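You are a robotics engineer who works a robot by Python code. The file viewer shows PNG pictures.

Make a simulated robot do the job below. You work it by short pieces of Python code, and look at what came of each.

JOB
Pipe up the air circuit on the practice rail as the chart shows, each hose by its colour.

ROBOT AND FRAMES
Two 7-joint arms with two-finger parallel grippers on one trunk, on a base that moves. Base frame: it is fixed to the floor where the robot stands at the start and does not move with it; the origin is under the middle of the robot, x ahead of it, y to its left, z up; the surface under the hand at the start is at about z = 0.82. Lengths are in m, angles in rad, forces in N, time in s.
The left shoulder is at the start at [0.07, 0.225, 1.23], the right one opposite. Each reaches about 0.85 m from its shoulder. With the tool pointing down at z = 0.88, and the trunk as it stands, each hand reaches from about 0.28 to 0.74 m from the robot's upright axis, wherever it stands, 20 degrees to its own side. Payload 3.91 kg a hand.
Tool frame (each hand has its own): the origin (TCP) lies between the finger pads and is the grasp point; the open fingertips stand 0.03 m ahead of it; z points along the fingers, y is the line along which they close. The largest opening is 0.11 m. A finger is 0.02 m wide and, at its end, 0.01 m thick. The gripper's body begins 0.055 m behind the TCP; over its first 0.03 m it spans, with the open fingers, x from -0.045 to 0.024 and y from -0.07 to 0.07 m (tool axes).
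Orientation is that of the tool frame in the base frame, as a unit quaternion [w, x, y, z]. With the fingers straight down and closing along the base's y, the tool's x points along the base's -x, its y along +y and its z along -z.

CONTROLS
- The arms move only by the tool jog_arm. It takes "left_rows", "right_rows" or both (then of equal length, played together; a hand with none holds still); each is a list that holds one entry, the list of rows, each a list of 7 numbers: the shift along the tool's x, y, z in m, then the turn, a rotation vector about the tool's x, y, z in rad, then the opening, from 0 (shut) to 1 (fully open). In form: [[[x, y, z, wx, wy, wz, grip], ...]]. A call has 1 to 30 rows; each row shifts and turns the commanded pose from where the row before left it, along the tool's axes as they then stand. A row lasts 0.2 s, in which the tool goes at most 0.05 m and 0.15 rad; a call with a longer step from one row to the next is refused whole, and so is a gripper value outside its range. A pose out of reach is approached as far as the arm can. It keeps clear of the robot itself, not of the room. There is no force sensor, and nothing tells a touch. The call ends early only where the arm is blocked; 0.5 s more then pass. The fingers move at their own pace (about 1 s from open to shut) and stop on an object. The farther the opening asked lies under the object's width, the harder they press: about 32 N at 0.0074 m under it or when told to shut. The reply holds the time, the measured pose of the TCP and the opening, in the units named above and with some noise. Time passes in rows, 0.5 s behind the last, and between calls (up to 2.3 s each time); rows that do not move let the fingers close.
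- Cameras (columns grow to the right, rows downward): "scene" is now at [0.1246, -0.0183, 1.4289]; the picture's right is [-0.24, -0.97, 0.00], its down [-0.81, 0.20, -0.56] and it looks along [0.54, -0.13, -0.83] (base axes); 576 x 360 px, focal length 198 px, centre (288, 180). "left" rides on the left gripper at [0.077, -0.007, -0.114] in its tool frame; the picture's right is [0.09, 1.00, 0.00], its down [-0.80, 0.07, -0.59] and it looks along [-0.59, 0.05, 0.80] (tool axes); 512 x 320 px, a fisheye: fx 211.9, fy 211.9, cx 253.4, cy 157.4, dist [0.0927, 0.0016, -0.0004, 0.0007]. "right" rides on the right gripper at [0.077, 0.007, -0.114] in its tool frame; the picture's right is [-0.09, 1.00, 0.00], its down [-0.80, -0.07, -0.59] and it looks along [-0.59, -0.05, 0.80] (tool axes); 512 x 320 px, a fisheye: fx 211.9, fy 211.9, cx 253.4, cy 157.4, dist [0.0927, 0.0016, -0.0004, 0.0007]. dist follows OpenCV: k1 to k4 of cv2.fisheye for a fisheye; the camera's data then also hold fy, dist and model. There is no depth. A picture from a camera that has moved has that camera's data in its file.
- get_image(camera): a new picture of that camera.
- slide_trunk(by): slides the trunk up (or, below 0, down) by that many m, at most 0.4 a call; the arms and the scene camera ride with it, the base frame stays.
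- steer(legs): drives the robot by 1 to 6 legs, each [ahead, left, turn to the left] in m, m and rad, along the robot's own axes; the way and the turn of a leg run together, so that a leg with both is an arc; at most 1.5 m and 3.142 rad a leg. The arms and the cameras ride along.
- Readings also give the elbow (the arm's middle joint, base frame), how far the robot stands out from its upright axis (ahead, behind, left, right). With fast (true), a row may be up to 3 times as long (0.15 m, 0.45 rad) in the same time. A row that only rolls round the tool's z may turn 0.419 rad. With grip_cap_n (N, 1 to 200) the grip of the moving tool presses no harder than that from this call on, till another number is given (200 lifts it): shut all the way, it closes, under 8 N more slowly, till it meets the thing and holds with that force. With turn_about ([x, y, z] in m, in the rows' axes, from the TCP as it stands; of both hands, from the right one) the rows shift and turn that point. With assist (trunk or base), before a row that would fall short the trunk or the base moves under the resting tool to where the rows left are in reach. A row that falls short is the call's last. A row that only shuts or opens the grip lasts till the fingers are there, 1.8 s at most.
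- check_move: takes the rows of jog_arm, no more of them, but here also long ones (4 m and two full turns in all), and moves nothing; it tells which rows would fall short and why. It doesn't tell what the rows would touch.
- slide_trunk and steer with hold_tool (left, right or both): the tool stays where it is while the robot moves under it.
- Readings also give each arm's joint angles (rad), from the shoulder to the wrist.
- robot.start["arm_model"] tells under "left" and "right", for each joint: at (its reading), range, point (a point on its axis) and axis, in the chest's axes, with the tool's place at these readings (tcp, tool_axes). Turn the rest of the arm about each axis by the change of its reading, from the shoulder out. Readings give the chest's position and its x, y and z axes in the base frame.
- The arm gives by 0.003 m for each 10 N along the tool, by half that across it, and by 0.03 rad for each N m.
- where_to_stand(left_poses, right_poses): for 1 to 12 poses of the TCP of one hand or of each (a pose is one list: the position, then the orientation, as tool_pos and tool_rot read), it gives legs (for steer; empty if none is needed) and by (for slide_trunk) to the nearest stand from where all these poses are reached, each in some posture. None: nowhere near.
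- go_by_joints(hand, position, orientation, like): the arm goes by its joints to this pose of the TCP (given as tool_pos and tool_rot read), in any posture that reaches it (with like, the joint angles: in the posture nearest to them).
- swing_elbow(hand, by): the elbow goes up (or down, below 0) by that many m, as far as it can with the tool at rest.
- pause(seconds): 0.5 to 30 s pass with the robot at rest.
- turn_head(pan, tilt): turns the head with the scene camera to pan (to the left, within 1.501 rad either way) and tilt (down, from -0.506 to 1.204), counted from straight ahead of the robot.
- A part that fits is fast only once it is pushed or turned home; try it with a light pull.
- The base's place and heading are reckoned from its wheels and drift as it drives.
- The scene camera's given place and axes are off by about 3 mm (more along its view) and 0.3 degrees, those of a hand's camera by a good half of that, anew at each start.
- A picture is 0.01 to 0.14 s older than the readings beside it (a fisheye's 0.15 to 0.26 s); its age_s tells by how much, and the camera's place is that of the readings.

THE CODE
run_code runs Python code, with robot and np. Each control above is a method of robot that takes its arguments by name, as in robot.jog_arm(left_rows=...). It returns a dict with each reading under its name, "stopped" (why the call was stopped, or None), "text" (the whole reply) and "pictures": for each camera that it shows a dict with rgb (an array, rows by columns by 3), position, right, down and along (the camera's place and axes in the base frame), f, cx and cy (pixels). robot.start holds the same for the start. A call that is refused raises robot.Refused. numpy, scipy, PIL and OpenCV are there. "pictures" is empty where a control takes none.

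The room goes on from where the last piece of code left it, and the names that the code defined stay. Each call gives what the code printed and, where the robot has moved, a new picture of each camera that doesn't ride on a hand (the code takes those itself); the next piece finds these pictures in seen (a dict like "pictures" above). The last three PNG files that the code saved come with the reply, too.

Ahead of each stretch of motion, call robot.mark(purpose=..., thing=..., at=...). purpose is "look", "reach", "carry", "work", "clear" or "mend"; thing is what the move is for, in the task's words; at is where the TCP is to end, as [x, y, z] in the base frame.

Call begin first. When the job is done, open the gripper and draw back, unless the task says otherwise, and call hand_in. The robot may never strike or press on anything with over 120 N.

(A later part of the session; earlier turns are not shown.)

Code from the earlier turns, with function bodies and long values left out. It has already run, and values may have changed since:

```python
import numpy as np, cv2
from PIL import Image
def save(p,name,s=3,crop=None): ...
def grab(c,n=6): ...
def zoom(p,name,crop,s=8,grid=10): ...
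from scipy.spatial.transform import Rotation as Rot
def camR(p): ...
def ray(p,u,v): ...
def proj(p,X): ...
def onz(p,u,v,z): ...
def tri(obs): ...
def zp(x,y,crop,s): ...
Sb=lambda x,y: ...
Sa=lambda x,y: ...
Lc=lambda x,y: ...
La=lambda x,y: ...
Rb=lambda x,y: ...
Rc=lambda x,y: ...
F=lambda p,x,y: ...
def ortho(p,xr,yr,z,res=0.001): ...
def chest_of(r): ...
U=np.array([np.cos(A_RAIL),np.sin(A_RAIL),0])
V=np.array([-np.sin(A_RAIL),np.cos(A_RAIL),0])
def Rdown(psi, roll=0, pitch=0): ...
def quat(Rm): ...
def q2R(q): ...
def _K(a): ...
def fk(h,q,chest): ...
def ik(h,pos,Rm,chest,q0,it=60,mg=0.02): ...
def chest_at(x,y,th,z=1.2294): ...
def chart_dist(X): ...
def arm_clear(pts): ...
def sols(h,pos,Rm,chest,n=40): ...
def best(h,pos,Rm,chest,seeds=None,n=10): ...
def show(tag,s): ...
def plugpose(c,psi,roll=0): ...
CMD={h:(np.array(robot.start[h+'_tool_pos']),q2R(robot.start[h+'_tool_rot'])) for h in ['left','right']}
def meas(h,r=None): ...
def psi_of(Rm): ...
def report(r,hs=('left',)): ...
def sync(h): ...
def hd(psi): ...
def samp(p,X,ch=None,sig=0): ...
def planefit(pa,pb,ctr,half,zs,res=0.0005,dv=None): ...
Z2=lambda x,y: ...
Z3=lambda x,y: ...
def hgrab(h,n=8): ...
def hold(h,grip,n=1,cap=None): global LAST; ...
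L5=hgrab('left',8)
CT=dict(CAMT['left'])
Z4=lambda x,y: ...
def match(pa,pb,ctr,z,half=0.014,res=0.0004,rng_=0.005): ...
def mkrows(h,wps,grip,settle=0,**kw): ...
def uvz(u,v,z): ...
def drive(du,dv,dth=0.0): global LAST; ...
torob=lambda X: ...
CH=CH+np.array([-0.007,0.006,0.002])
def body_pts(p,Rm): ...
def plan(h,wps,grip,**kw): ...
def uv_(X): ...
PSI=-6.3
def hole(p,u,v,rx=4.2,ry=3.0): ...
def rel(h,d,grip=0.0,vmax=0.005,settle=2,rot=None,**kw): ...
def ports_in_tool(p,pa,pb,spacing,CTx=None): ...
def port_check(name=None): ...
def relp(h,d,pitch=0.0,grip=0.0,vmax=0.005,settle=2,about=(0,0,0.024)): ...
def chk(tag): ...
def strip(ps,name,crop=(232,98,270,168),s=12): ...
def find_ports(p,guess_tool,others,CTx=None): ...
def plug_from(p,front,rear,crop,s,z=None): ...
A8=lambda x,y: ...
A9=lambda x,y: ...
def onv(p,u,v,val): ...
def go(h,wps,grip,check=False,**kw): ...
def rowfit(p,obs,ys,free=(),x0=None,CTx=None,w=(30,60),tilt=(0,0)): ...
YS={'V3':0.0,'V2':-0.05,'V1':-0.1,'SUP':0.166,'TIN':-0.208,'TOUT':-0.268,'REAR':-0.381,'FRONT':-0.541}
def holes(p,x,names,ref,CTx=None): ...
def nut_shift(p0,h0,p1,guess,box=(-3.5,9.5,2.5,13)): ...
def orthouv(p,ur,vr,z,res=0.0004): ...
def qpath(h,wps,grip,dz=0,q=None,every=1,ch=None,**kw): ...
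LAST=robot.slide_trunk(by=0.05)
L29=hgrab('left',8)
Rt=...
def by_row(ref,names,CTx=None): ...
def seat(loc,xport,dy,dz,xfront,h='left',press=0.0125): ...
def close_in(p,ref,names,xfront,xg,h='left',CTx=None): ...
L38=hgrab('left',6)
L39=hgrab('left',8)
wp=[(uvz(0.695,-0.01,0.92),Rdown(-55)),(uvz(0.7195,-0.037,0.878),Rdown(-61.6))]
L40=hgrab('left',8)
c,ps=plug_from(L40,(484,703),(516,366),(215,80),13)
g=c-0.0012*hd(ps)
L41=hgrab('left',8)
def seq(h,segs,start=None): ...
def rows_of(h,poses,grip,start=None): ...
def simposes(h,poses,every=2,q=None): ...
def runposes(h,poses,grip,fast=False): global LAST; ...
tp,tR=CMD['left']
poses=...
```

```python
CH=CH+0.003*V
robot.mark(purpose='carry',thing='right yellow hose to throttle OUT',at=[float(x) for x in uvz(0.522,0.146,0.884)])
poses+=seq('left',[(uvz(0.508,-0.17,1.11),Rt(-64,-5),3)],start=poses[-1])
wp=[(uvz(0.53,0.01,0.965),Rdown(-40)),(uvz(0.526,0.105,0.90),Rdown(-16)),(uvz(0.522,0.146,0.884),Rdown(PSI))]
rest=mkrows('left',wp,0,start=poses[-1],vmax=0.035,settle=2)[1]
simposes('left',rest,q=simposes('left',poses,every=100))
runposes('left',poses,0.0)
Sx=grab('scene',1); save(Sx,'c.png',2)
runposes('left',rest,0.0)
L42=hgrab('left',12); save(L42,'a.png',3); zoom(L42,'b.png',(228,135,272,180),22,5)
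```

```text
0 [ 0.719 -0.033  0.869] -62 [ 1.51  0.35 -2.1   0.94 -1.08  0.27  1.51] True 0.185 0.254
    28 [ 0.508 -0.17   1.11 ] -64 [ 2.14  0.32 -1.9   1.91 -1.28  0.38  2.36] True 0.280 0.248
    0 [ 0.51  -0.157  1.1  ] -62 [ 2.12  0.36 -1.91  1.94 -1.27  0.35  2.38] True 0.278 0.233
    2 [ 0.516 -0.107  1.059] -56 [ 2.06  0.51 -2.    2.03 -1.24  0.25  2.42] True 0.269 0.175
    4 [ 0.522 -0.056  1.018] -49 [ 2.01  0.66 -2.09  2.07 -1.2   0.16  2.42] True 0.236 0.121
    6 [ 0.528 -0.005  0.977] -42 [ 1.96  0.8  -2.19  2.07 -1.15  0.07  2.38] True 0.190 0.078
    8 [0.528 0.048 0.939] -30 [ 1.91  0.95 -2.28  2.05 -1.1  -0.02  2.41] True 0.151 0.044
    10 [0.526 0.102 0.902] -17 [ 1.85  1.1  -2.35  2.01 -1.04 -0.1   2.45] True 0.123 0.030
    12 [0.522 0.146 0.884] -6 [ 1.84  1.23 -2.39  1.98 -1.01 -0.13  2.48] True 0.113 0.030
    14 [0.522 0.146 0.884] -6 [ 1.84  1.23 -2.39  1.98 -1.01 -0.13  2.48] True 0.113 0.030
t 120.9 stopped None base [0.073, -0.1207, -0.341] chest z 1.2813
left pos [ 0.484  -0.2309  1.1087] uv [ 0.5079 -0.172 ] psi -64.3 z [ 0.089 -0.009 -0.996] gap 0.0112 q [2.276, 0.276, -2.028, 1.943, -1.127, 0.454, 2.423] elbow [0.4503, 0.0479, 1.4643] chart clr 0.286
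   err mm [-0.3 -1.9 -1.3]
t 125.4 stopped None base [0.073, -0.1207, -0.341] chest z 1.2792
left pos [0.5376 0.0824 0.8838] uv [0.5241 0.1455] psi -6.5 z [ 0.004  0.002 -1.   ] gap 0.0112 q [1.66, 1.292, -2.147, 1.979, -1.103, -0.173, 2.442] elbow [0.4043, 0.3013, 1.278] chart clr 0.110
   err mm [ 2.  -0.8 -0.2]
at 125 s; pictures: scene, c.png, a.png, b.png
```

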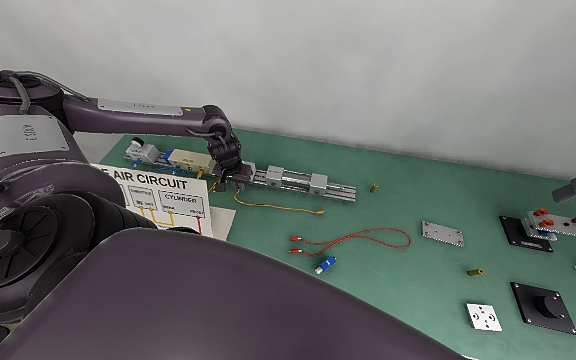

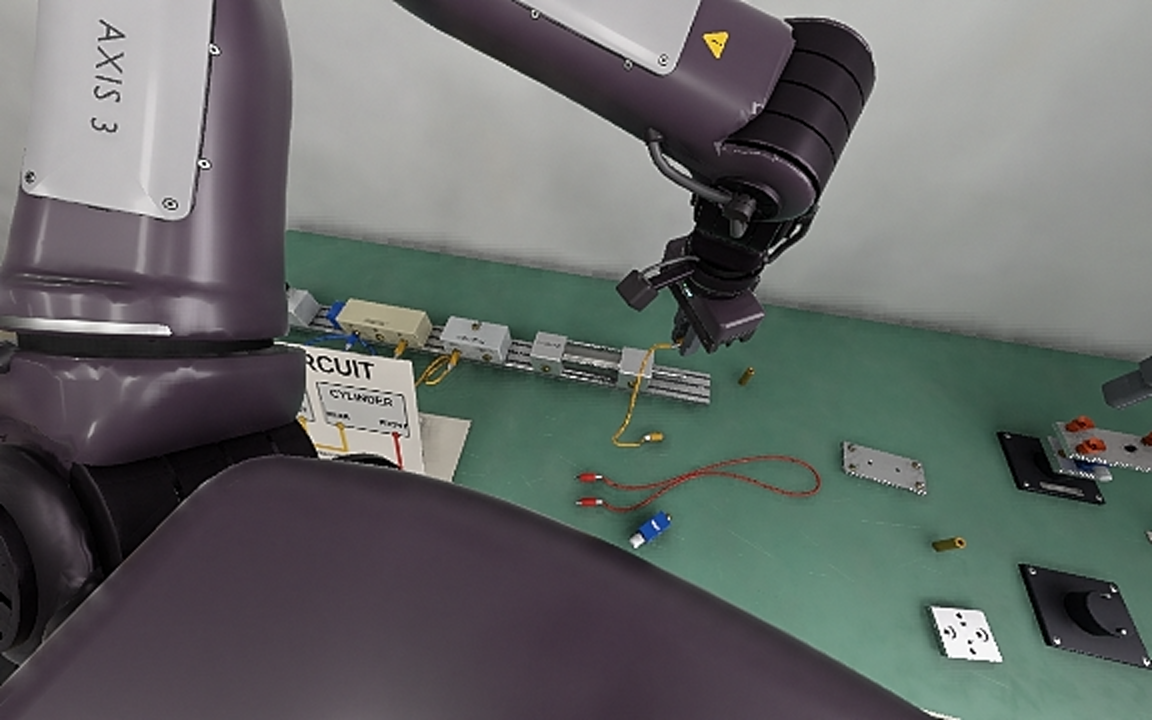

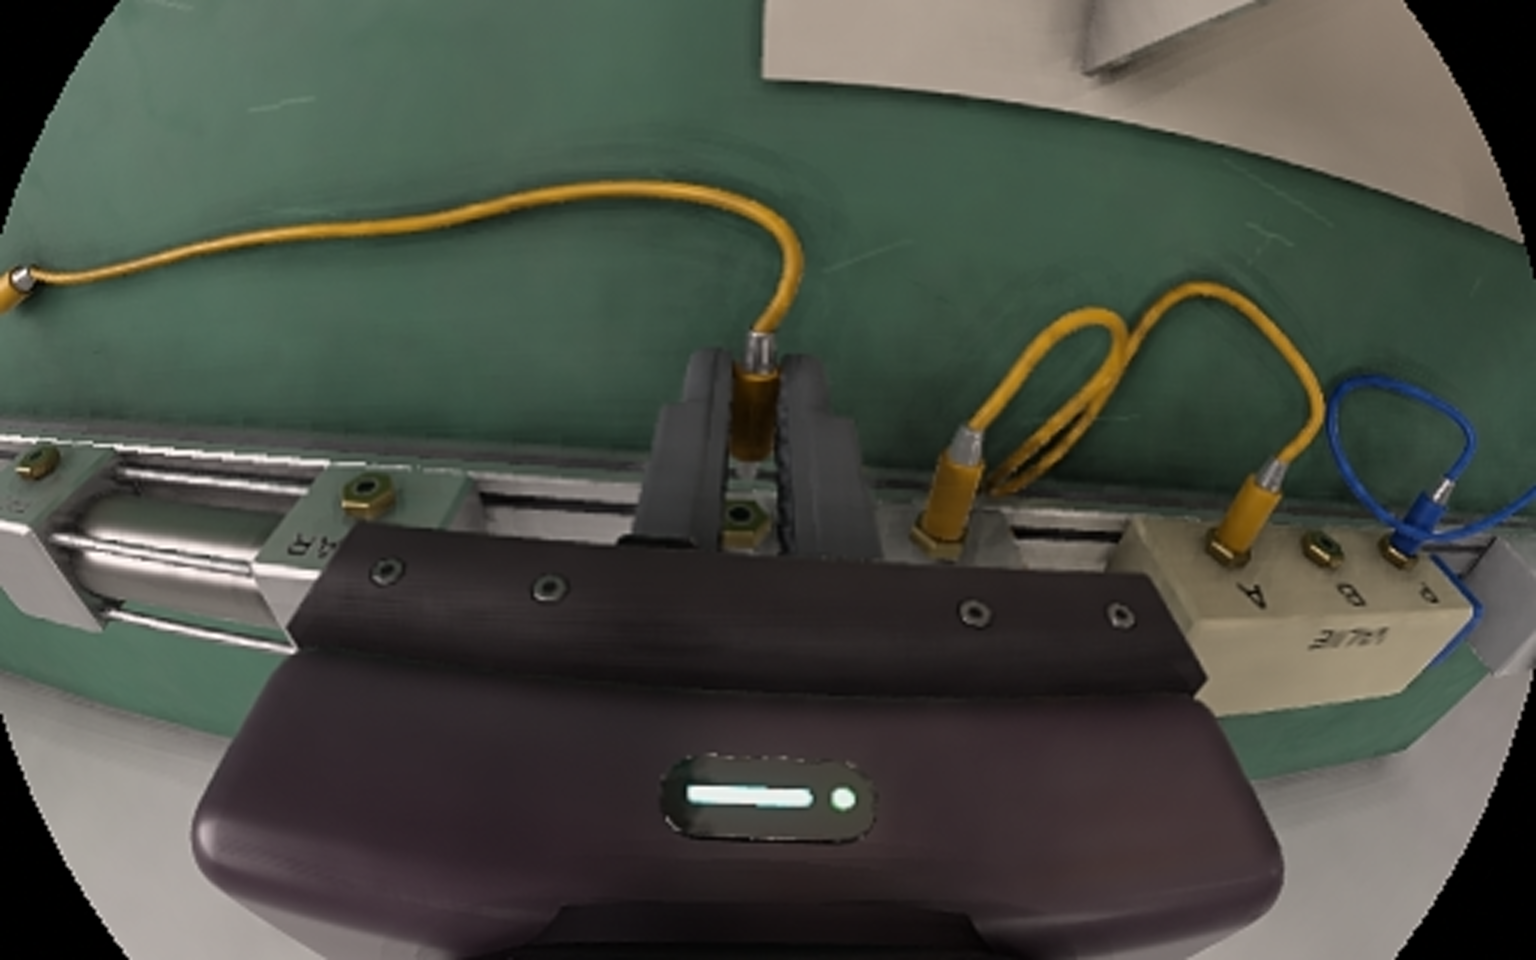

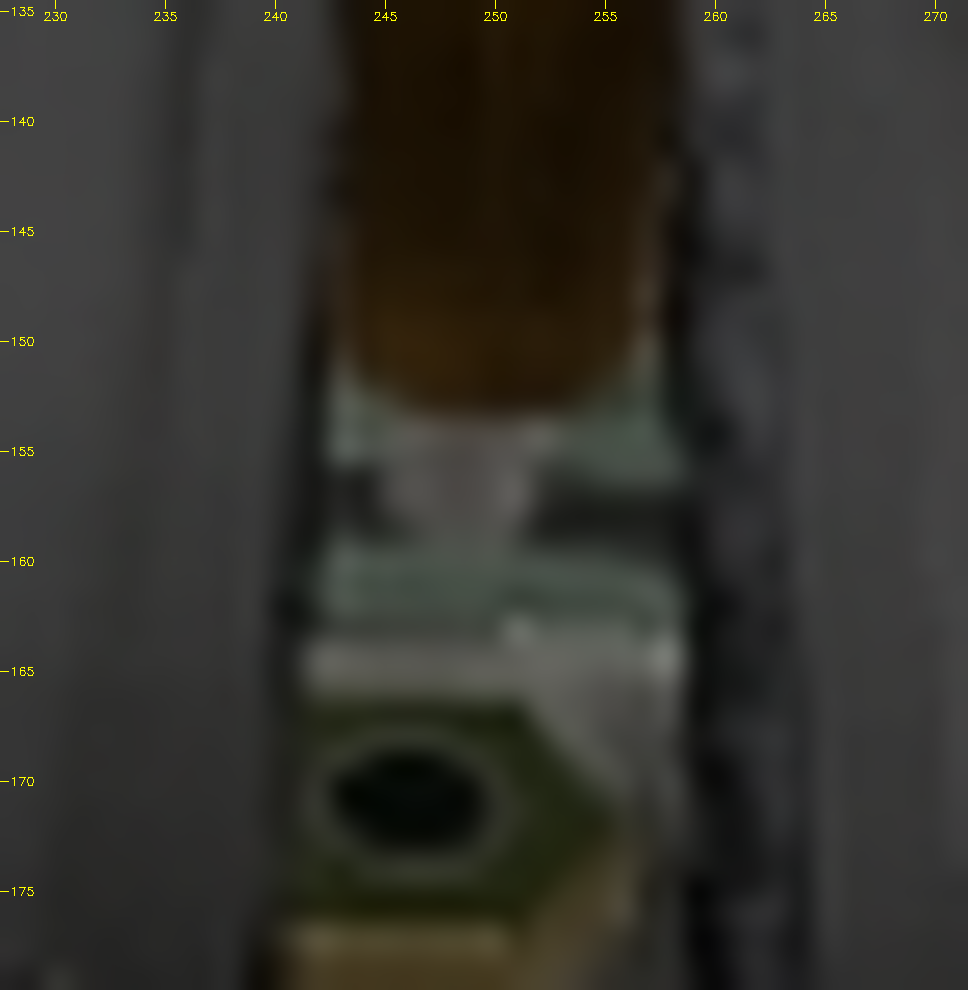

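```python
o=holes(L42,[-0.0385,-0.001,0.024],['TOUT','REAR','V2','FRONT'],'TOUT'); x,e=rowfit(L42,o,YS,free=('FRONT',),w=(3,3)); print(o,x,e)
YS['FRONT']=x[5]
xfront=onz(CT,249.3,153.6,0.018)[0]; print(xfront)
robot.mark(purpose='work',thing='right yellow hose into throttle OUT',at=[float(x_) for x_ in uvz(0.546,0.144,0.884)])
x,L43=close_in(L42,'TOUT',['REAR','V2','FRONT'],xfront,-0.0385)
if abs(x[1])<0.002 and abs(x[2]-0.024)<0.002:
    ok,pics=seat(by_row('TOUT',['REAR','V2','FRONT']),x[0],x[1],x[2]-0.024,xfront)
```

```text
{'TOUT': array([246.106 , 170.9354]), 'REAR': array([121.3994, 161.7325]), 'V2': array([441.7095, 180.5853]), 'FRONT': array([ 16.5062, 155.9174])} [-0.0394 -0.0011  0.0243  0.0131  0.0016 -0.5356] [-0.03  0.6  -0.11  1.49  0.02 -1.01  0.16 -1.65  0.04  0.  ]
-0.01591525685833063
pre [-0.0394 -0.0011  0.0243  0.0131  0.0016] [-0.04  0.59 -0.11  1.49  0.03 -1.    0.15 -1.64  0.04  0.  ]
Traceback (most recent call last):
  File "code79", line 6, in <module>
    x,L43=close_in(L42,'TOUT',['REAR','V2','FRONT'],xfront,-0.0385)
          ~~~~~~~~^^^^^^^^^^^^^^^^^^^^^^^^^^^^^^^^^^^^^^^^^^^^^^^^^
  File "code73", line 5, in close_in
    assert np.abs(e).max()<0.6
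           ^^^^^^^^^^^^^^^^^^^
AssertionError
at 125 s; pictures: none, as the robot has not moved
```

```python
o=holes(L42,[-0.0385,-0.001,0.024],['TOUT','REAR','V2'],'TOUT'); x,e=rowfit(L42,o,YS,w=(3,3)); print(x,e)
o['FRONT']=np.array(hole(L42,12.3,151.7,2.2,2.2)); x_,e=rowfit(L42,o,YS,free=('FRONT',),w=(3,3)); print(o['FRONT'],x_,e)
YS['FRONT']=x_[5]
x,L43=close_in(L42,'TOUT',['REAR','V2'],xfront,-0.0385)
if abs(x[1])<0.002 and abs(x[2]-0.024)<0.002:
    ok,pics=seat(by_row('TOUT',['REAR','V2']),x[0],x[1],x[2]-0.024,xfront)
```

```text
[-0.039  -0.0011  0.0246  0.0074 -0.0032] [ 0.    0.   -0.   -0.   -0.   -0.    0.02 -0.01]
[ 11.5074 151.4279] [-0.039  -0.0011  0.0246  0.0072 -0.0034 -0.547 ] [ 0.   -0.02  0.   -0.05 -0.    0.03 -0.01  0.05  0.02 -0.01]
pre [-0.039  -0.0011  0.0246  0.0074 -0.0032] [ 0.    0.   -0.   -0.   -0.   -0.    0.02 -0.01]
t 126.2 stopped None base [0.073, -0.1207, -0.341] chest z 1.2792
left pos [0.5455 0.079  0.8824] uv [0.5323 0.143 ] psi -6.0 z [ 0.  0. -1.] gap 0.0112 q [1.655, 1.264, -2.138, 1.944, -1.101, -0.154, 2.447] elbow [0.4099, 0.2996, 1.2773] chart clr 0.120
   err mm [-1.5 -1.2 -0.9] deg [-0.1   0.24  0.28]
near [-0.0288  0.0012  0.0243 -0.0023 -0.0028] [ 0.   -0.03 -0.    0.02 -0.    0.01 -0.01 -0.01]
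t 127.3 stopped None base [0.0729, -0.1207, -0.339] chest z 1.2797
left pos [0.5524 0.0792 0.8838] uv [0.5391 0.144 ] psi -6.0 z [ 0.     0.004 -1.   ] gap 0.0111 q [1.651, 1.244, -2.129, 1.909, -1.108, -0.131, 2.436] elbow [0.4143, 0.29, 1.2793] chart clr 0.128
   err mm [-5.6 -1.   0.8] deg [0.13 0.22 0.28]
    fit [-0.0234  0.0001  0.0247] [-0.0022 -0.0016] res 0.01
ENTER depth 2.0 mm
t 128.2 stopped None base [0.0728, -0.1207, -0.339] chest z 1.2792
left pos [0.5592 0.0793 0.8833] uv [0.5459 0.145 ] psi -6.3 z [-0.008  0.004 -1.   ] gap 0.0111 q [1.644, 1.222, -2.122, 1.873, -1.108, -0.11, 2.424] elbow [0.4192, 0.2883, 1.2797] chart clr 0.134
   err mm [-12.7   0.6   0.2] deg [ 0.28  1.87 -0.06]
    fit [-0.0165  0.0003  0.025 ] [-0.0012 -0.0008] res 0.01
PRESS gap 0.6 mm
t 129.2 stopped None base [0.0734, -0.1208, -0.341] chest z 1.2794
left pos [0.5587 0.0792 0.8831] uv [0.5454 0.1448] psi -6.0 z [ 0.008  0.004 -1.   ] gap 0.0111 q [1.642, 1.246, -2.117, 1.908, -1.108, -0.143, 2.438] elbow [0.412, 0.2937, 1.2747] chart clr 0.130
   err mm [ 0.7 -1.   0.4] deg [ 0.1  -0.23  0.28]
    fit [-0.0168 -0.0003  0.0254] [-0.0019 -0.0013] res 0.01
PULL gap 0.9 mm
at 129 s; pictures: scene, b.png, a.png
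```

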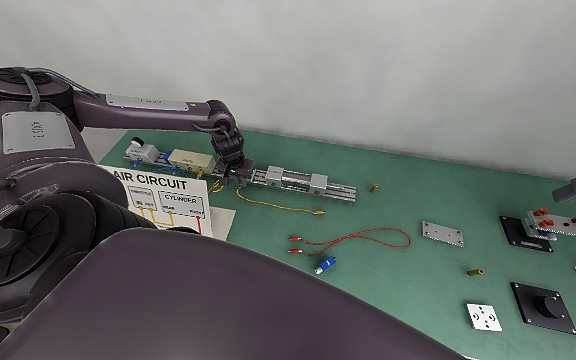

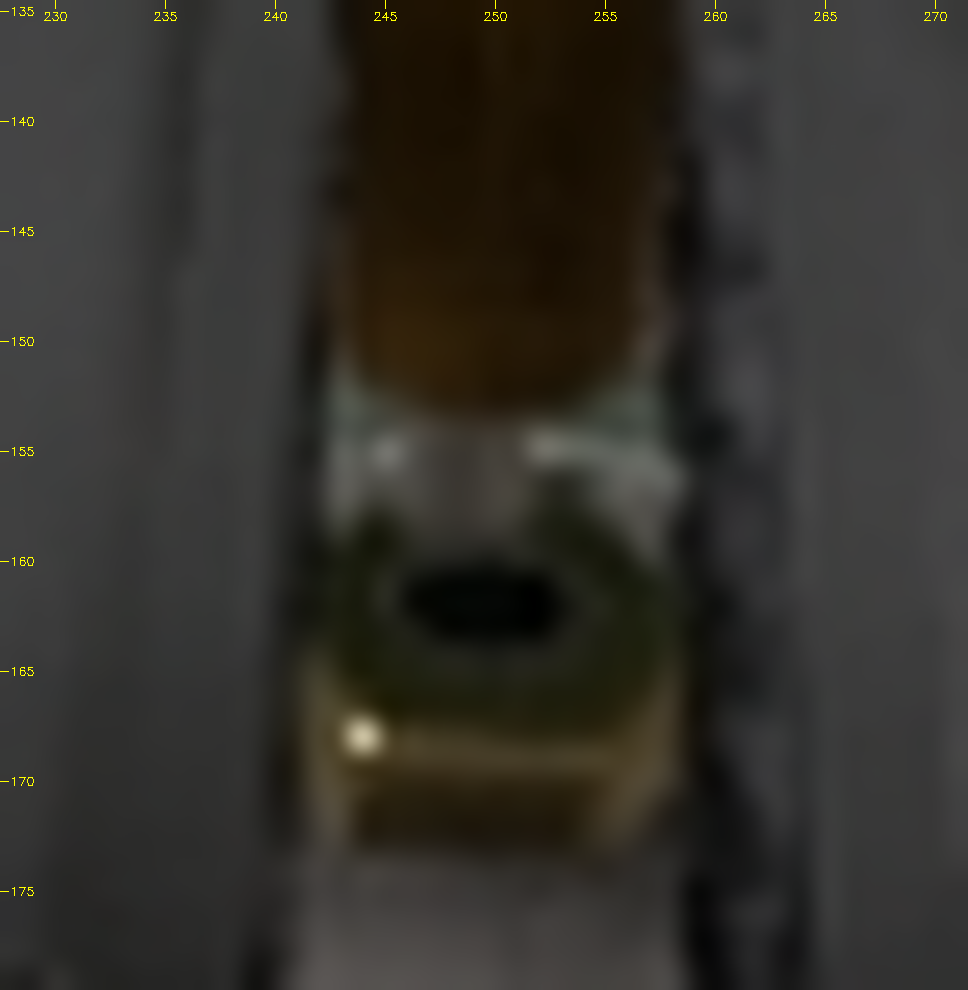

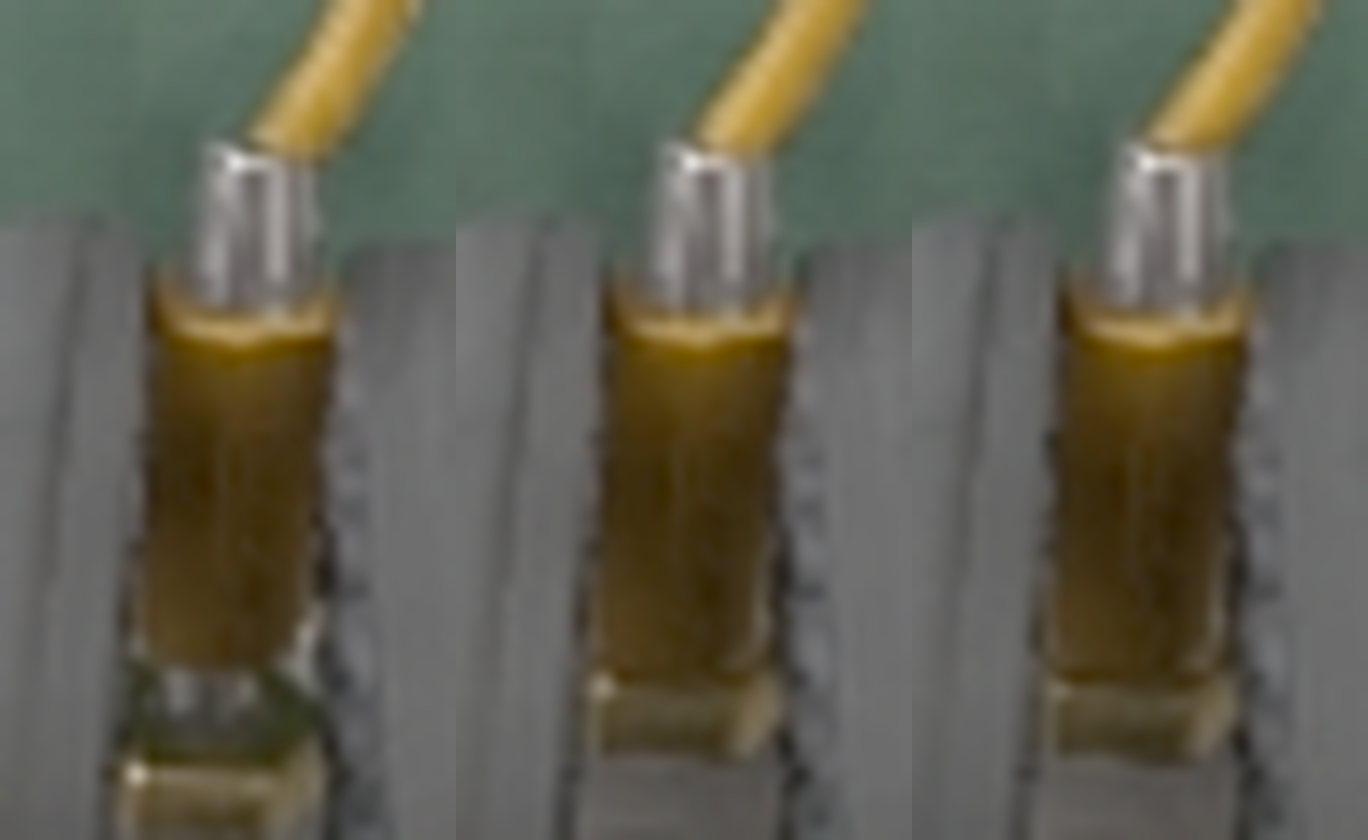

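```python
robot.mark(purpose='clear',thing='right yellow hose in throttle OUT',at=[float(x) for x in uvz(0.543,0.14,0.915)])
hold('left',0.028)
L44=hgrab('left',6); zoom(L44,'c.png',(215,95,295,175),13)
S8=grab('scene',3); zoom(S8,'b.png',(260,170,380,280),10)
```

```text
t 129.9 stopped None base [0.0729, -0.1208, -0.341] chest z 1.2796
left pos [0.5545 0.0795 0.8828] uv [0.5412 0.1446] psi -5.8 z [-0.002  0.004 -1.   ] gap 0.028 q [1.641, 1.243, -2.115, 1.906, -1.11, -0.134, 2.438] elbow [0.412, 0.2937, 1.2747] chart clr 0.131
at 130 s; pictures: scene, c.png, b.png
```

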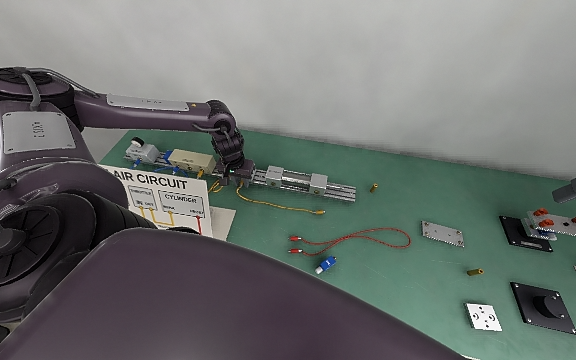

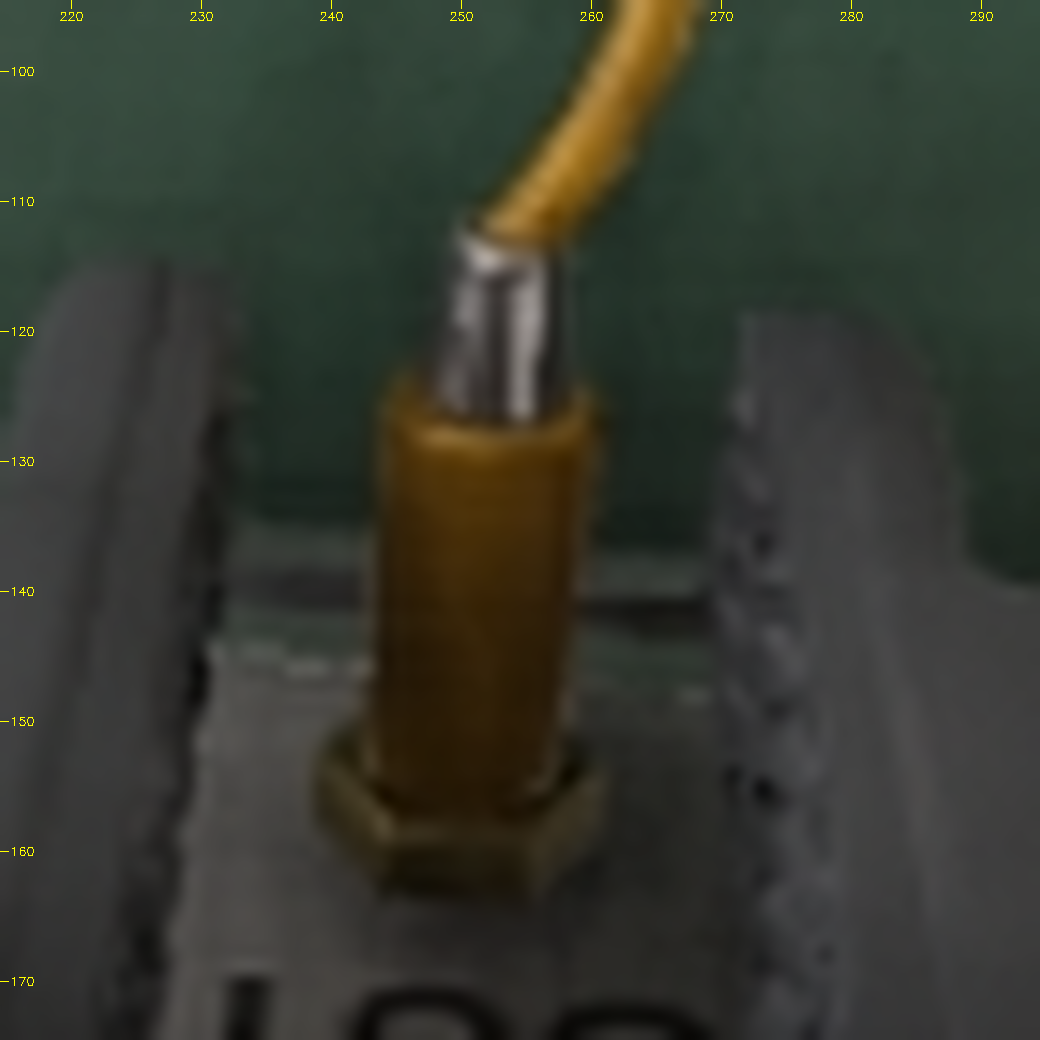

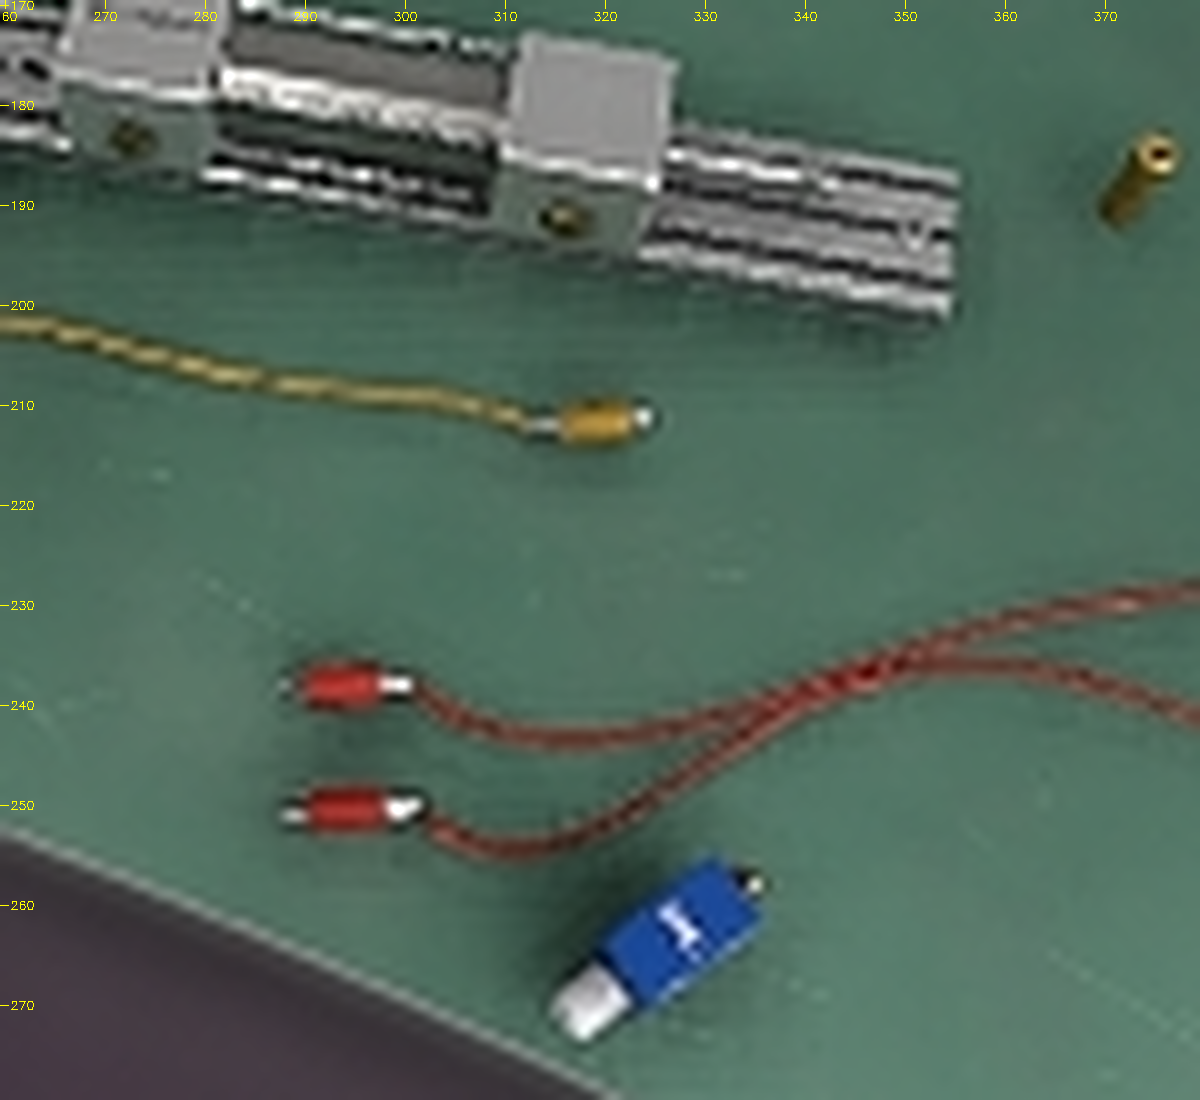

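```python
def scene_plug(S_,px,crop,s):
    pts=[onz(S_,*zp(x_,y_,crop,s),0.826) for x_,y_ in px]
    return pts[0]+0.001*U+0.002*V,np.degrees(np.arctan2(*(pts[1]-pts[2])[[1,0]]))
c,ps=scene_plug(S8,[(596,422),(653,418),(530,427)],(260,170),10); print(uv_(c),ps)
ra=scene_plug(S8,[(340,686),(280,687),(412,684)],(260,170),10); rb=scene_plug(S8,[(347,811),(282,816),(422,805)],(260,170),10); print(uv_(ra[0]),ra[1],uv_(rb[0]),rb[1])
sync('left'); tp,tR=CMD['left']; cu,cv,_=uv_(c)
wp=[(tp+[0,0,0.03],tR),(uvz(0.535,0.09,0.925),Rdown(-18)),(uvz(0.512,-0.09,0.905),Rdown(-62)),(uvz(cu,cv+0.002,0.878),Rdown(ps))]
robot.mark(purpose='reach',thing='free end of the right yellow hose',at=[float(c[0]),float(c[1]),0.85])
plan('left',wp,0.03,settle=2)
go('left',wp,0.03,settle=2)
L45=hgrab('left',8); save(L45,'a.png',2); zoom(L45,'b.png',(215,80,295,160),13)
```

```text
[ 0.5061 -0.1503  0.826 ] -79.60218116789623
[ 0.395  -0.0812  0.826 ] 97.23698718092915 [ 0.3567 -0.0915  0.826 ] 100.27370636637256
14 rows: every row is in reach
  min arm-axis clr 0.131, hand clr 0.029 end q [ 1.58  0.33 -2.04  1.71 -1.1  -0.06  1.9 ] elbow [0.51 0.05 1.27]
t 133.6 stopped None base [0.073, -0.1208, -0.341] chest z 1.2807
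left pos [ 0.486  -0.2068  0.8782] uv [ 0.5071 -0.1478] psi -79.8 z [ 0.006  0.001 -1.   ] gap 0.0299 q [1.574, 0.333, -2.042, 1.726, -1.105, -0.075, 1.899] elbow [0.5137, 0.0478, 1.2742] chart clr 0.197
   err mm [1.  0.4 0.2] deg [ 0.03 -0.32 -0.17]
at 134 s; pictures: scene, a.png, b.png
```

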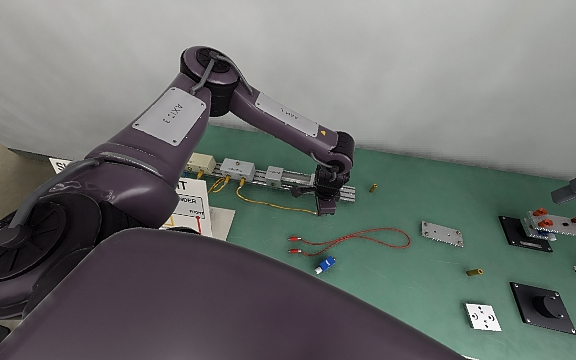

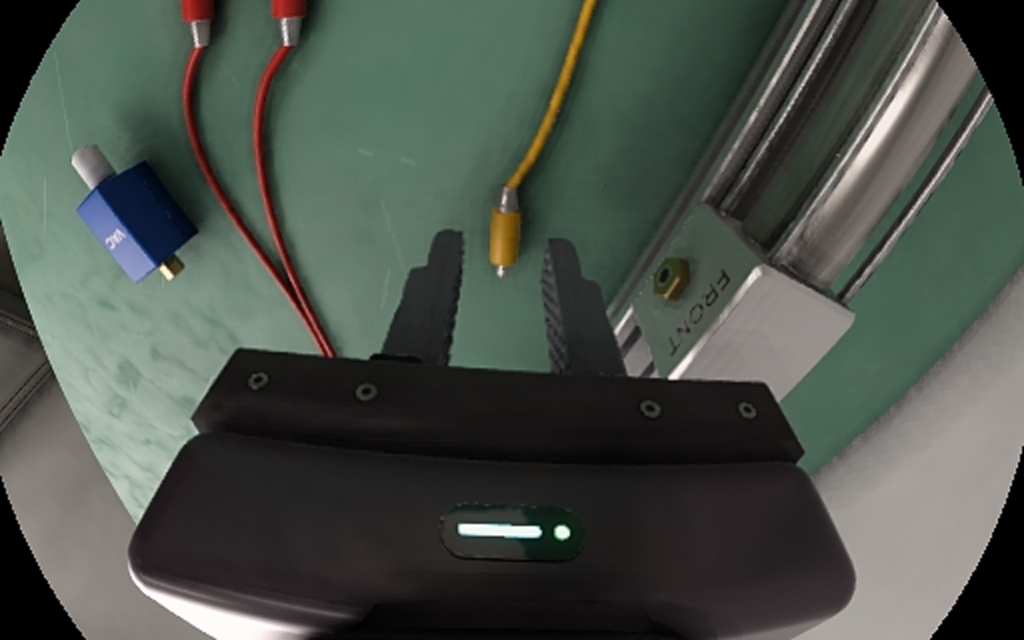

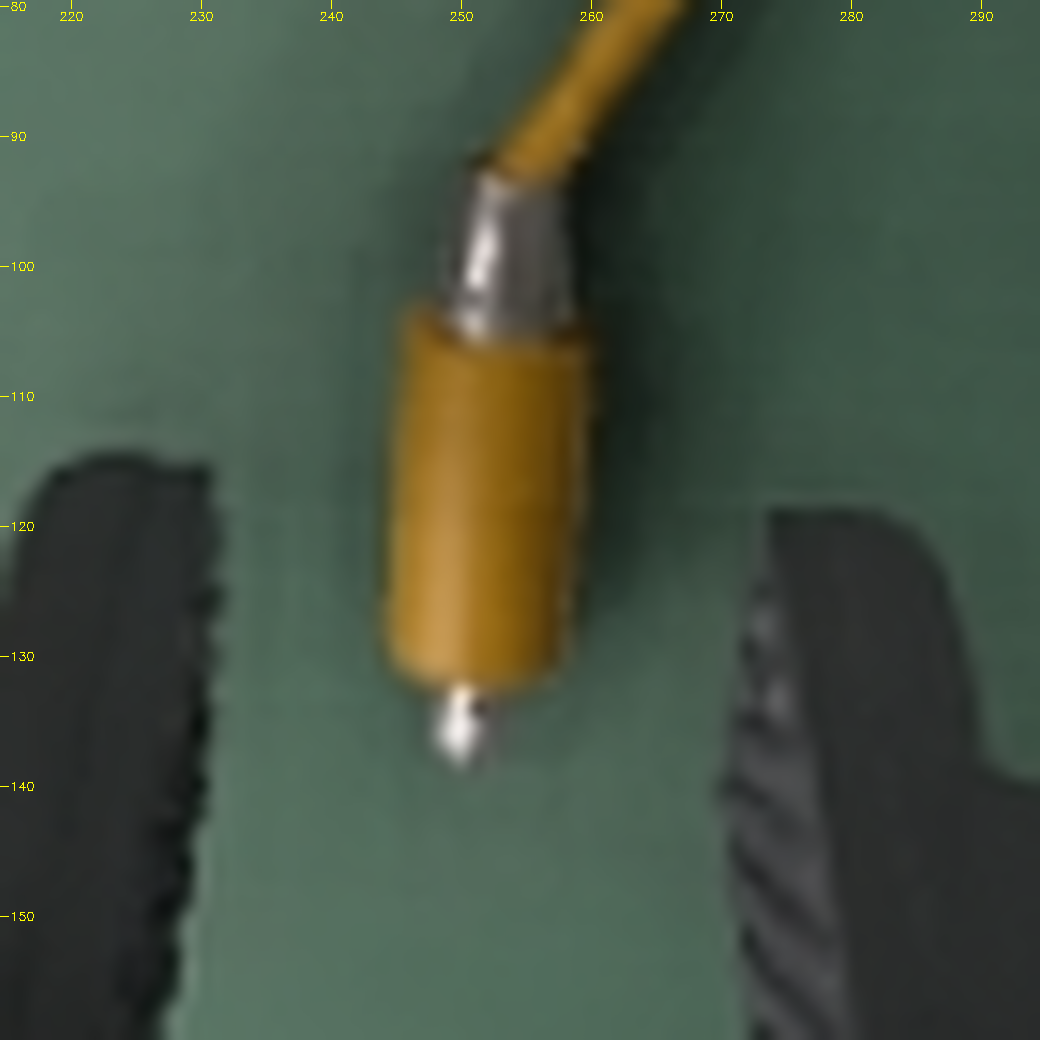

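```python
c,ps=plug_from(L45,(476,692),(500,352),(215,80),13)
sync('left')
g=c-0.0012*hd(ps)
go('left',[([g[0],g[1],0.864],Rdown(ps)),([g[0],g[1],0.8488],Rdown(ps))],0.03,vmax=0.012,ease=False)
hold('left',0.0)
L46=hgrab('left',8); strip([L5,L41,L46],'c.png',s=12)
assert 0.0095<LAST['left_finger_gap']<0.0125
tp,tR=meas('left')
robot.mark(purpose='carry',thing='right yellow hose to cylinder REAR',at=[float(x) for x in uvz(0.524,0.03,0.884)])
wp=[(tp+[0,0,0.025],tR),(uvz(0.515,-0.08,0.897),Rdown(-52)),(uvz(0.521,-0.005,0.89),Rdown(-17)),(uvz(0.524,0.030,0.884),Rdown(-6.1))]
plan('left',wp,0.0,settle=2)
go('left',wp,0.0,settle=2)
L47=hgrab('left',12); save(L47,'a.png',3); zoom(L47,'b.png',(228,135,272,180),22,5)
```

```text
front [ 0.512  -0.1617  0.832 ] len 0.0246 psi -78.5 in tool [-0.0025  0.0001  0.0462]
t 134.7 stopped None base [0.073, -0.1208, -0.341] chest z 1.2803
left pos [ 0.4874 -0.2081  0.8487] uv [ 0.5086 -0.1489] psi -78.4 z [ 0.  0. -1.] gap 0.0298 q [1.524, 0.307, -2.077, 1.66, -1.052, -0.093, 1.888] elbow [0.512, 0.0411, 1.2591] chart clr 0.187
   err mm [ 0.8 -0.1 -0.1] deg [0.   0.   0.14]
t 135.4 stopped None base [0.073, -0.1207, -0.341] chest z 1.2789
left pos [ 0.4876 -0.2072  0.8503] uv [ 0.5087 -0.148 ] psi -78.4 z [ 0.  0. -1.] gap 0.0112 q [1.524, 0.307, -2.077, 1.662, -1.054, -0.093, 1.89] elbow [0.512, 0.0411, 1.2591] chart clr 0.186
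14 rows: every row is in reach
  min arm-axis clr 0.144, hand clr 0.085 end q [ 1.55  0.94 -2.02  1.95 -1.14 -0.17  2.78] elbow [0.47 0.22 1.27]
t 138.4 stopped None base [0.073, -0.1207, -0.341] chest z 1.2826
left pos [ 0.5245 -0.0314  0.8825] uv [0.5245 0.0309] psi -5.8 z [-0.002 -0.002 -1.   ] gap 0.0112 q [1.545, 0.949, -2.012, 1.957, -1.14, -0.182, 2.782] elbow [0.4703, 0.2269, 1.2679] chart clr 0.144
   err mm [ 0.6  0.9 -1.5] deg [-0.11  0.12  0.26]
at 138 s; pictures: scene, c.png, a.png, b.png
```

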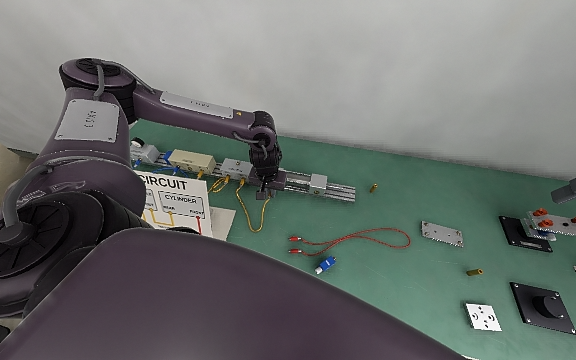

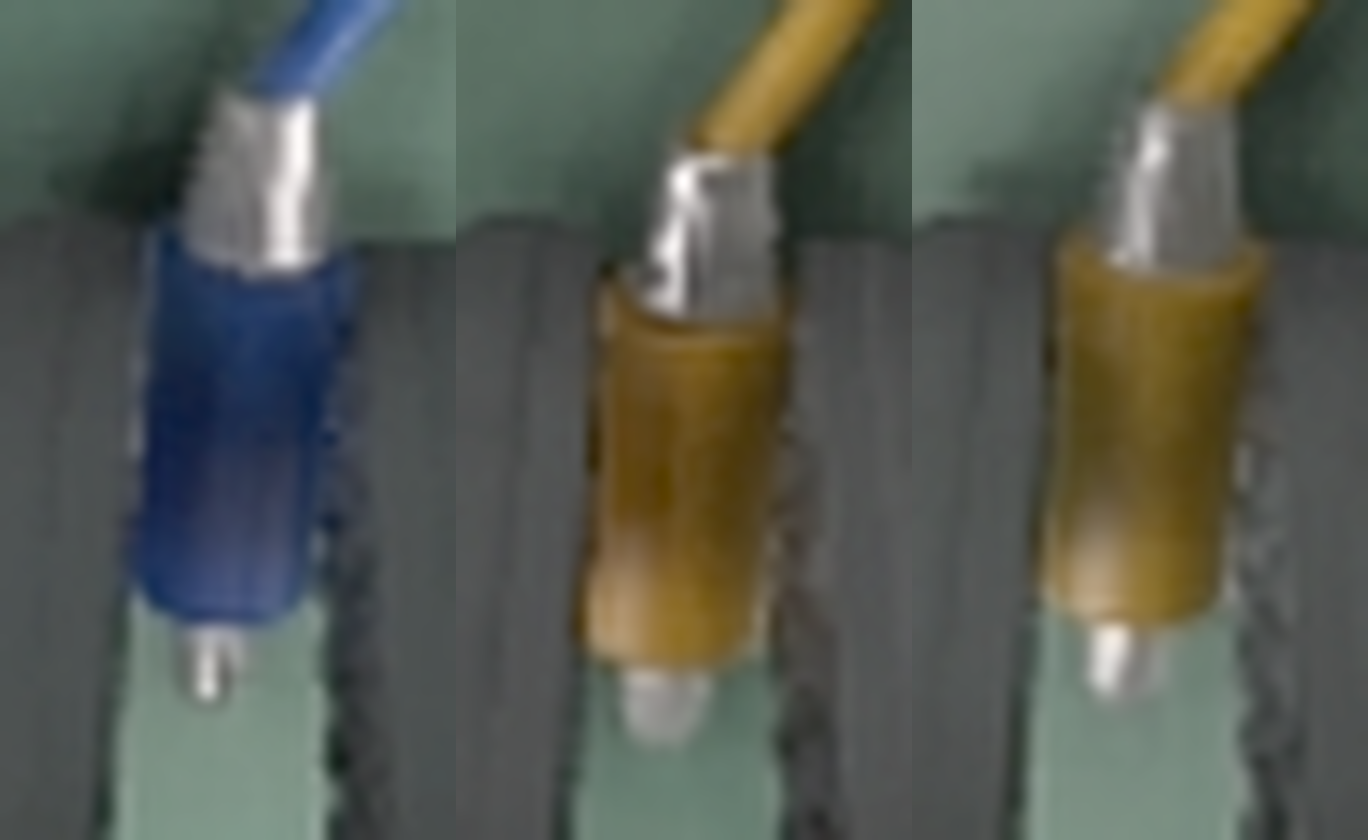

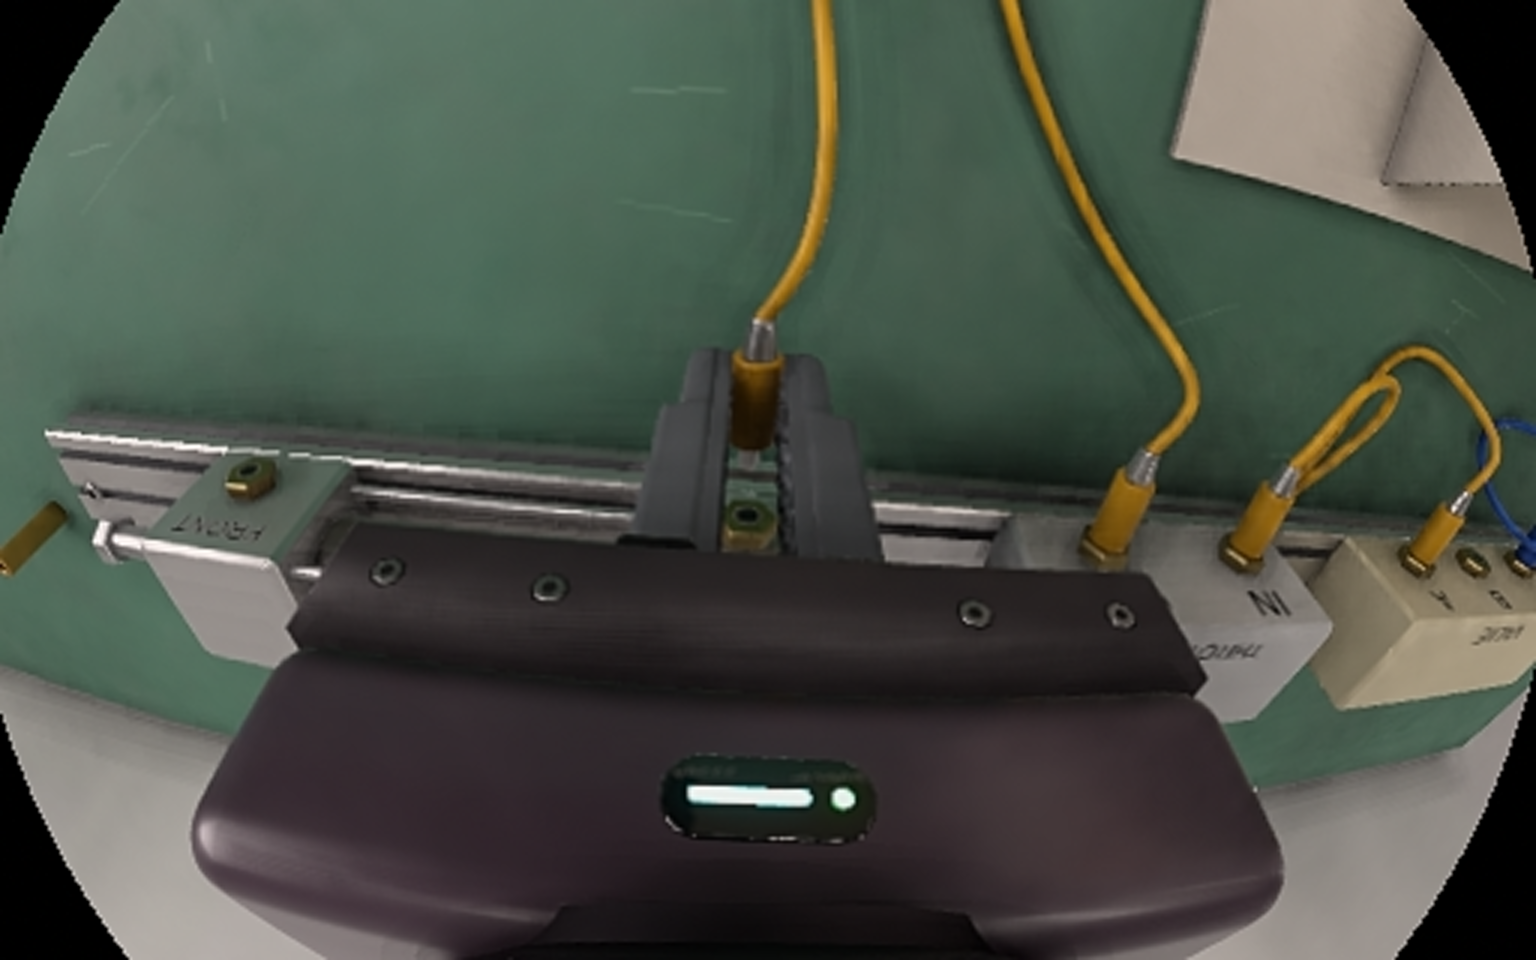

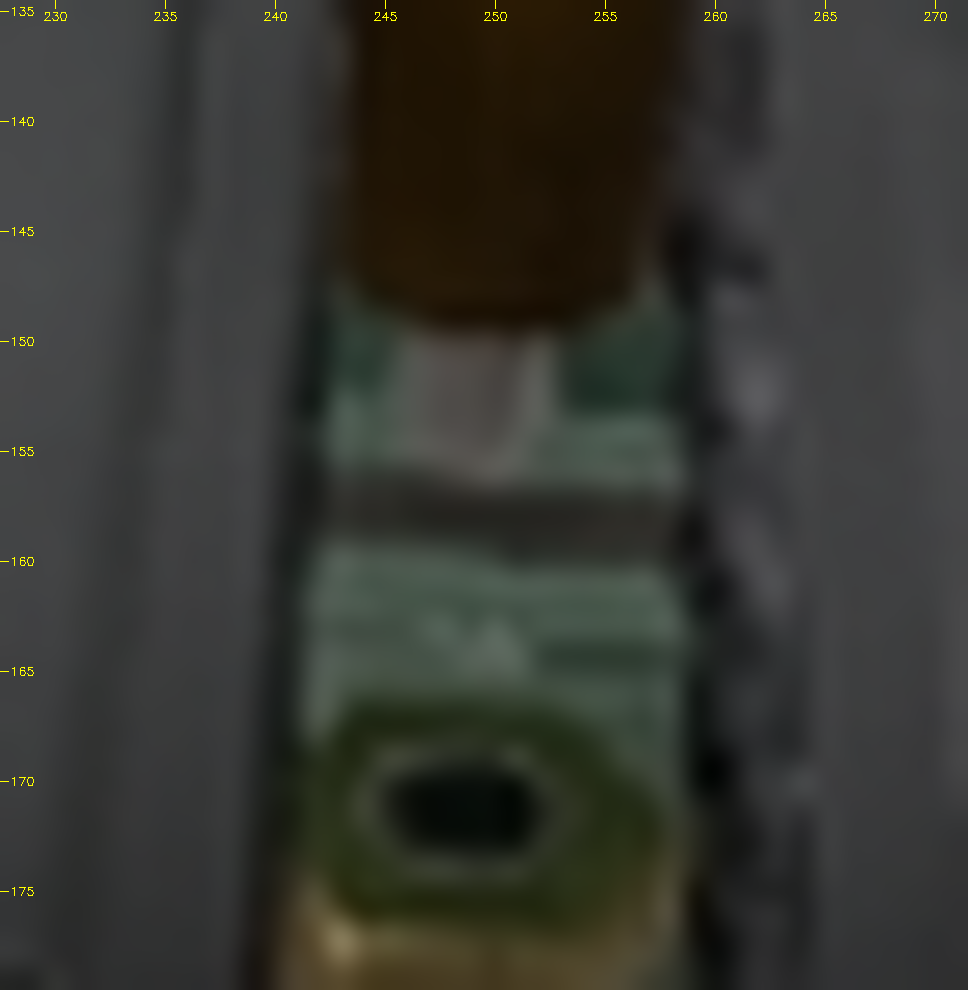

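```python
zoom(L47,'a.png',(470,170,512,200),22,5); zoom(L47,'c.png',(62,142,104,172),22,5)
o={'REAR':np.array(hole(L47,248.6,171.2,4.4,3)),'FRONT':np.array(hole(L47,82.3,156,3.2,2.6)),'V2':np.array(hole(L47,491.5,185.5,1.8,2.0))}; print(o)
print(rowfit(L47,o,YS,free=('FRONT',),w=(3,3)))
for d in (0.160,0.162,0.164):
    Y=dict(YS); Y['FRONT']=YS['REAR']-d
    print(d,rowfit(L47,{k:o[k] for k in ['REAR','FRONT']},Y,w=(3,3)))
print(uv_(onz(L47,*o['REAR'],0.8595)),uv_(onz(L47,*o['FRONT'],0.8595)),uv_(onz(L47,*o['V2'],0.8595)))
```

```text
{'REAR': array([248.8135, 171.35  ]), 'FRONT': array([ 82.2866, 156.3805]), 'V2': array([492.034 , 185.6118])}
(array([-0.0391,  0.0012,  0.0243, -0.0077, -0.0065, -0.5457]), array([-0.01,  0.08,  0.01, -0.06,  0.  , -0.04, -0.02, -0.02]))
0.16 (array([-0.0371,  0.0011,  0.0221, -0.0071, -0.006 ]), array([ 0.  , -0.  , -0.  ,  0.  , -0.02, -0.02]))
0.162 (array([-0.0386,  0.0012,  0.0238, -0.0071, -0.006 ]), array([ 0.  , -0.  , -0.  ,  0.  , -0.02, -0.02]))
0.164 (array([-0.04  ,  0.0013,  0.0255, -0.0071, -0.006 ]), array([ 0.  , -0.  , -0.  ,  0.  , -0.02, -0.02]))
[0.563  0.0324 0.8595] [ 0.564  -0.1285  0.8595] [0.5613 0.3645 0.8595]
at 138 s; pictures: a.png, c.png
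```

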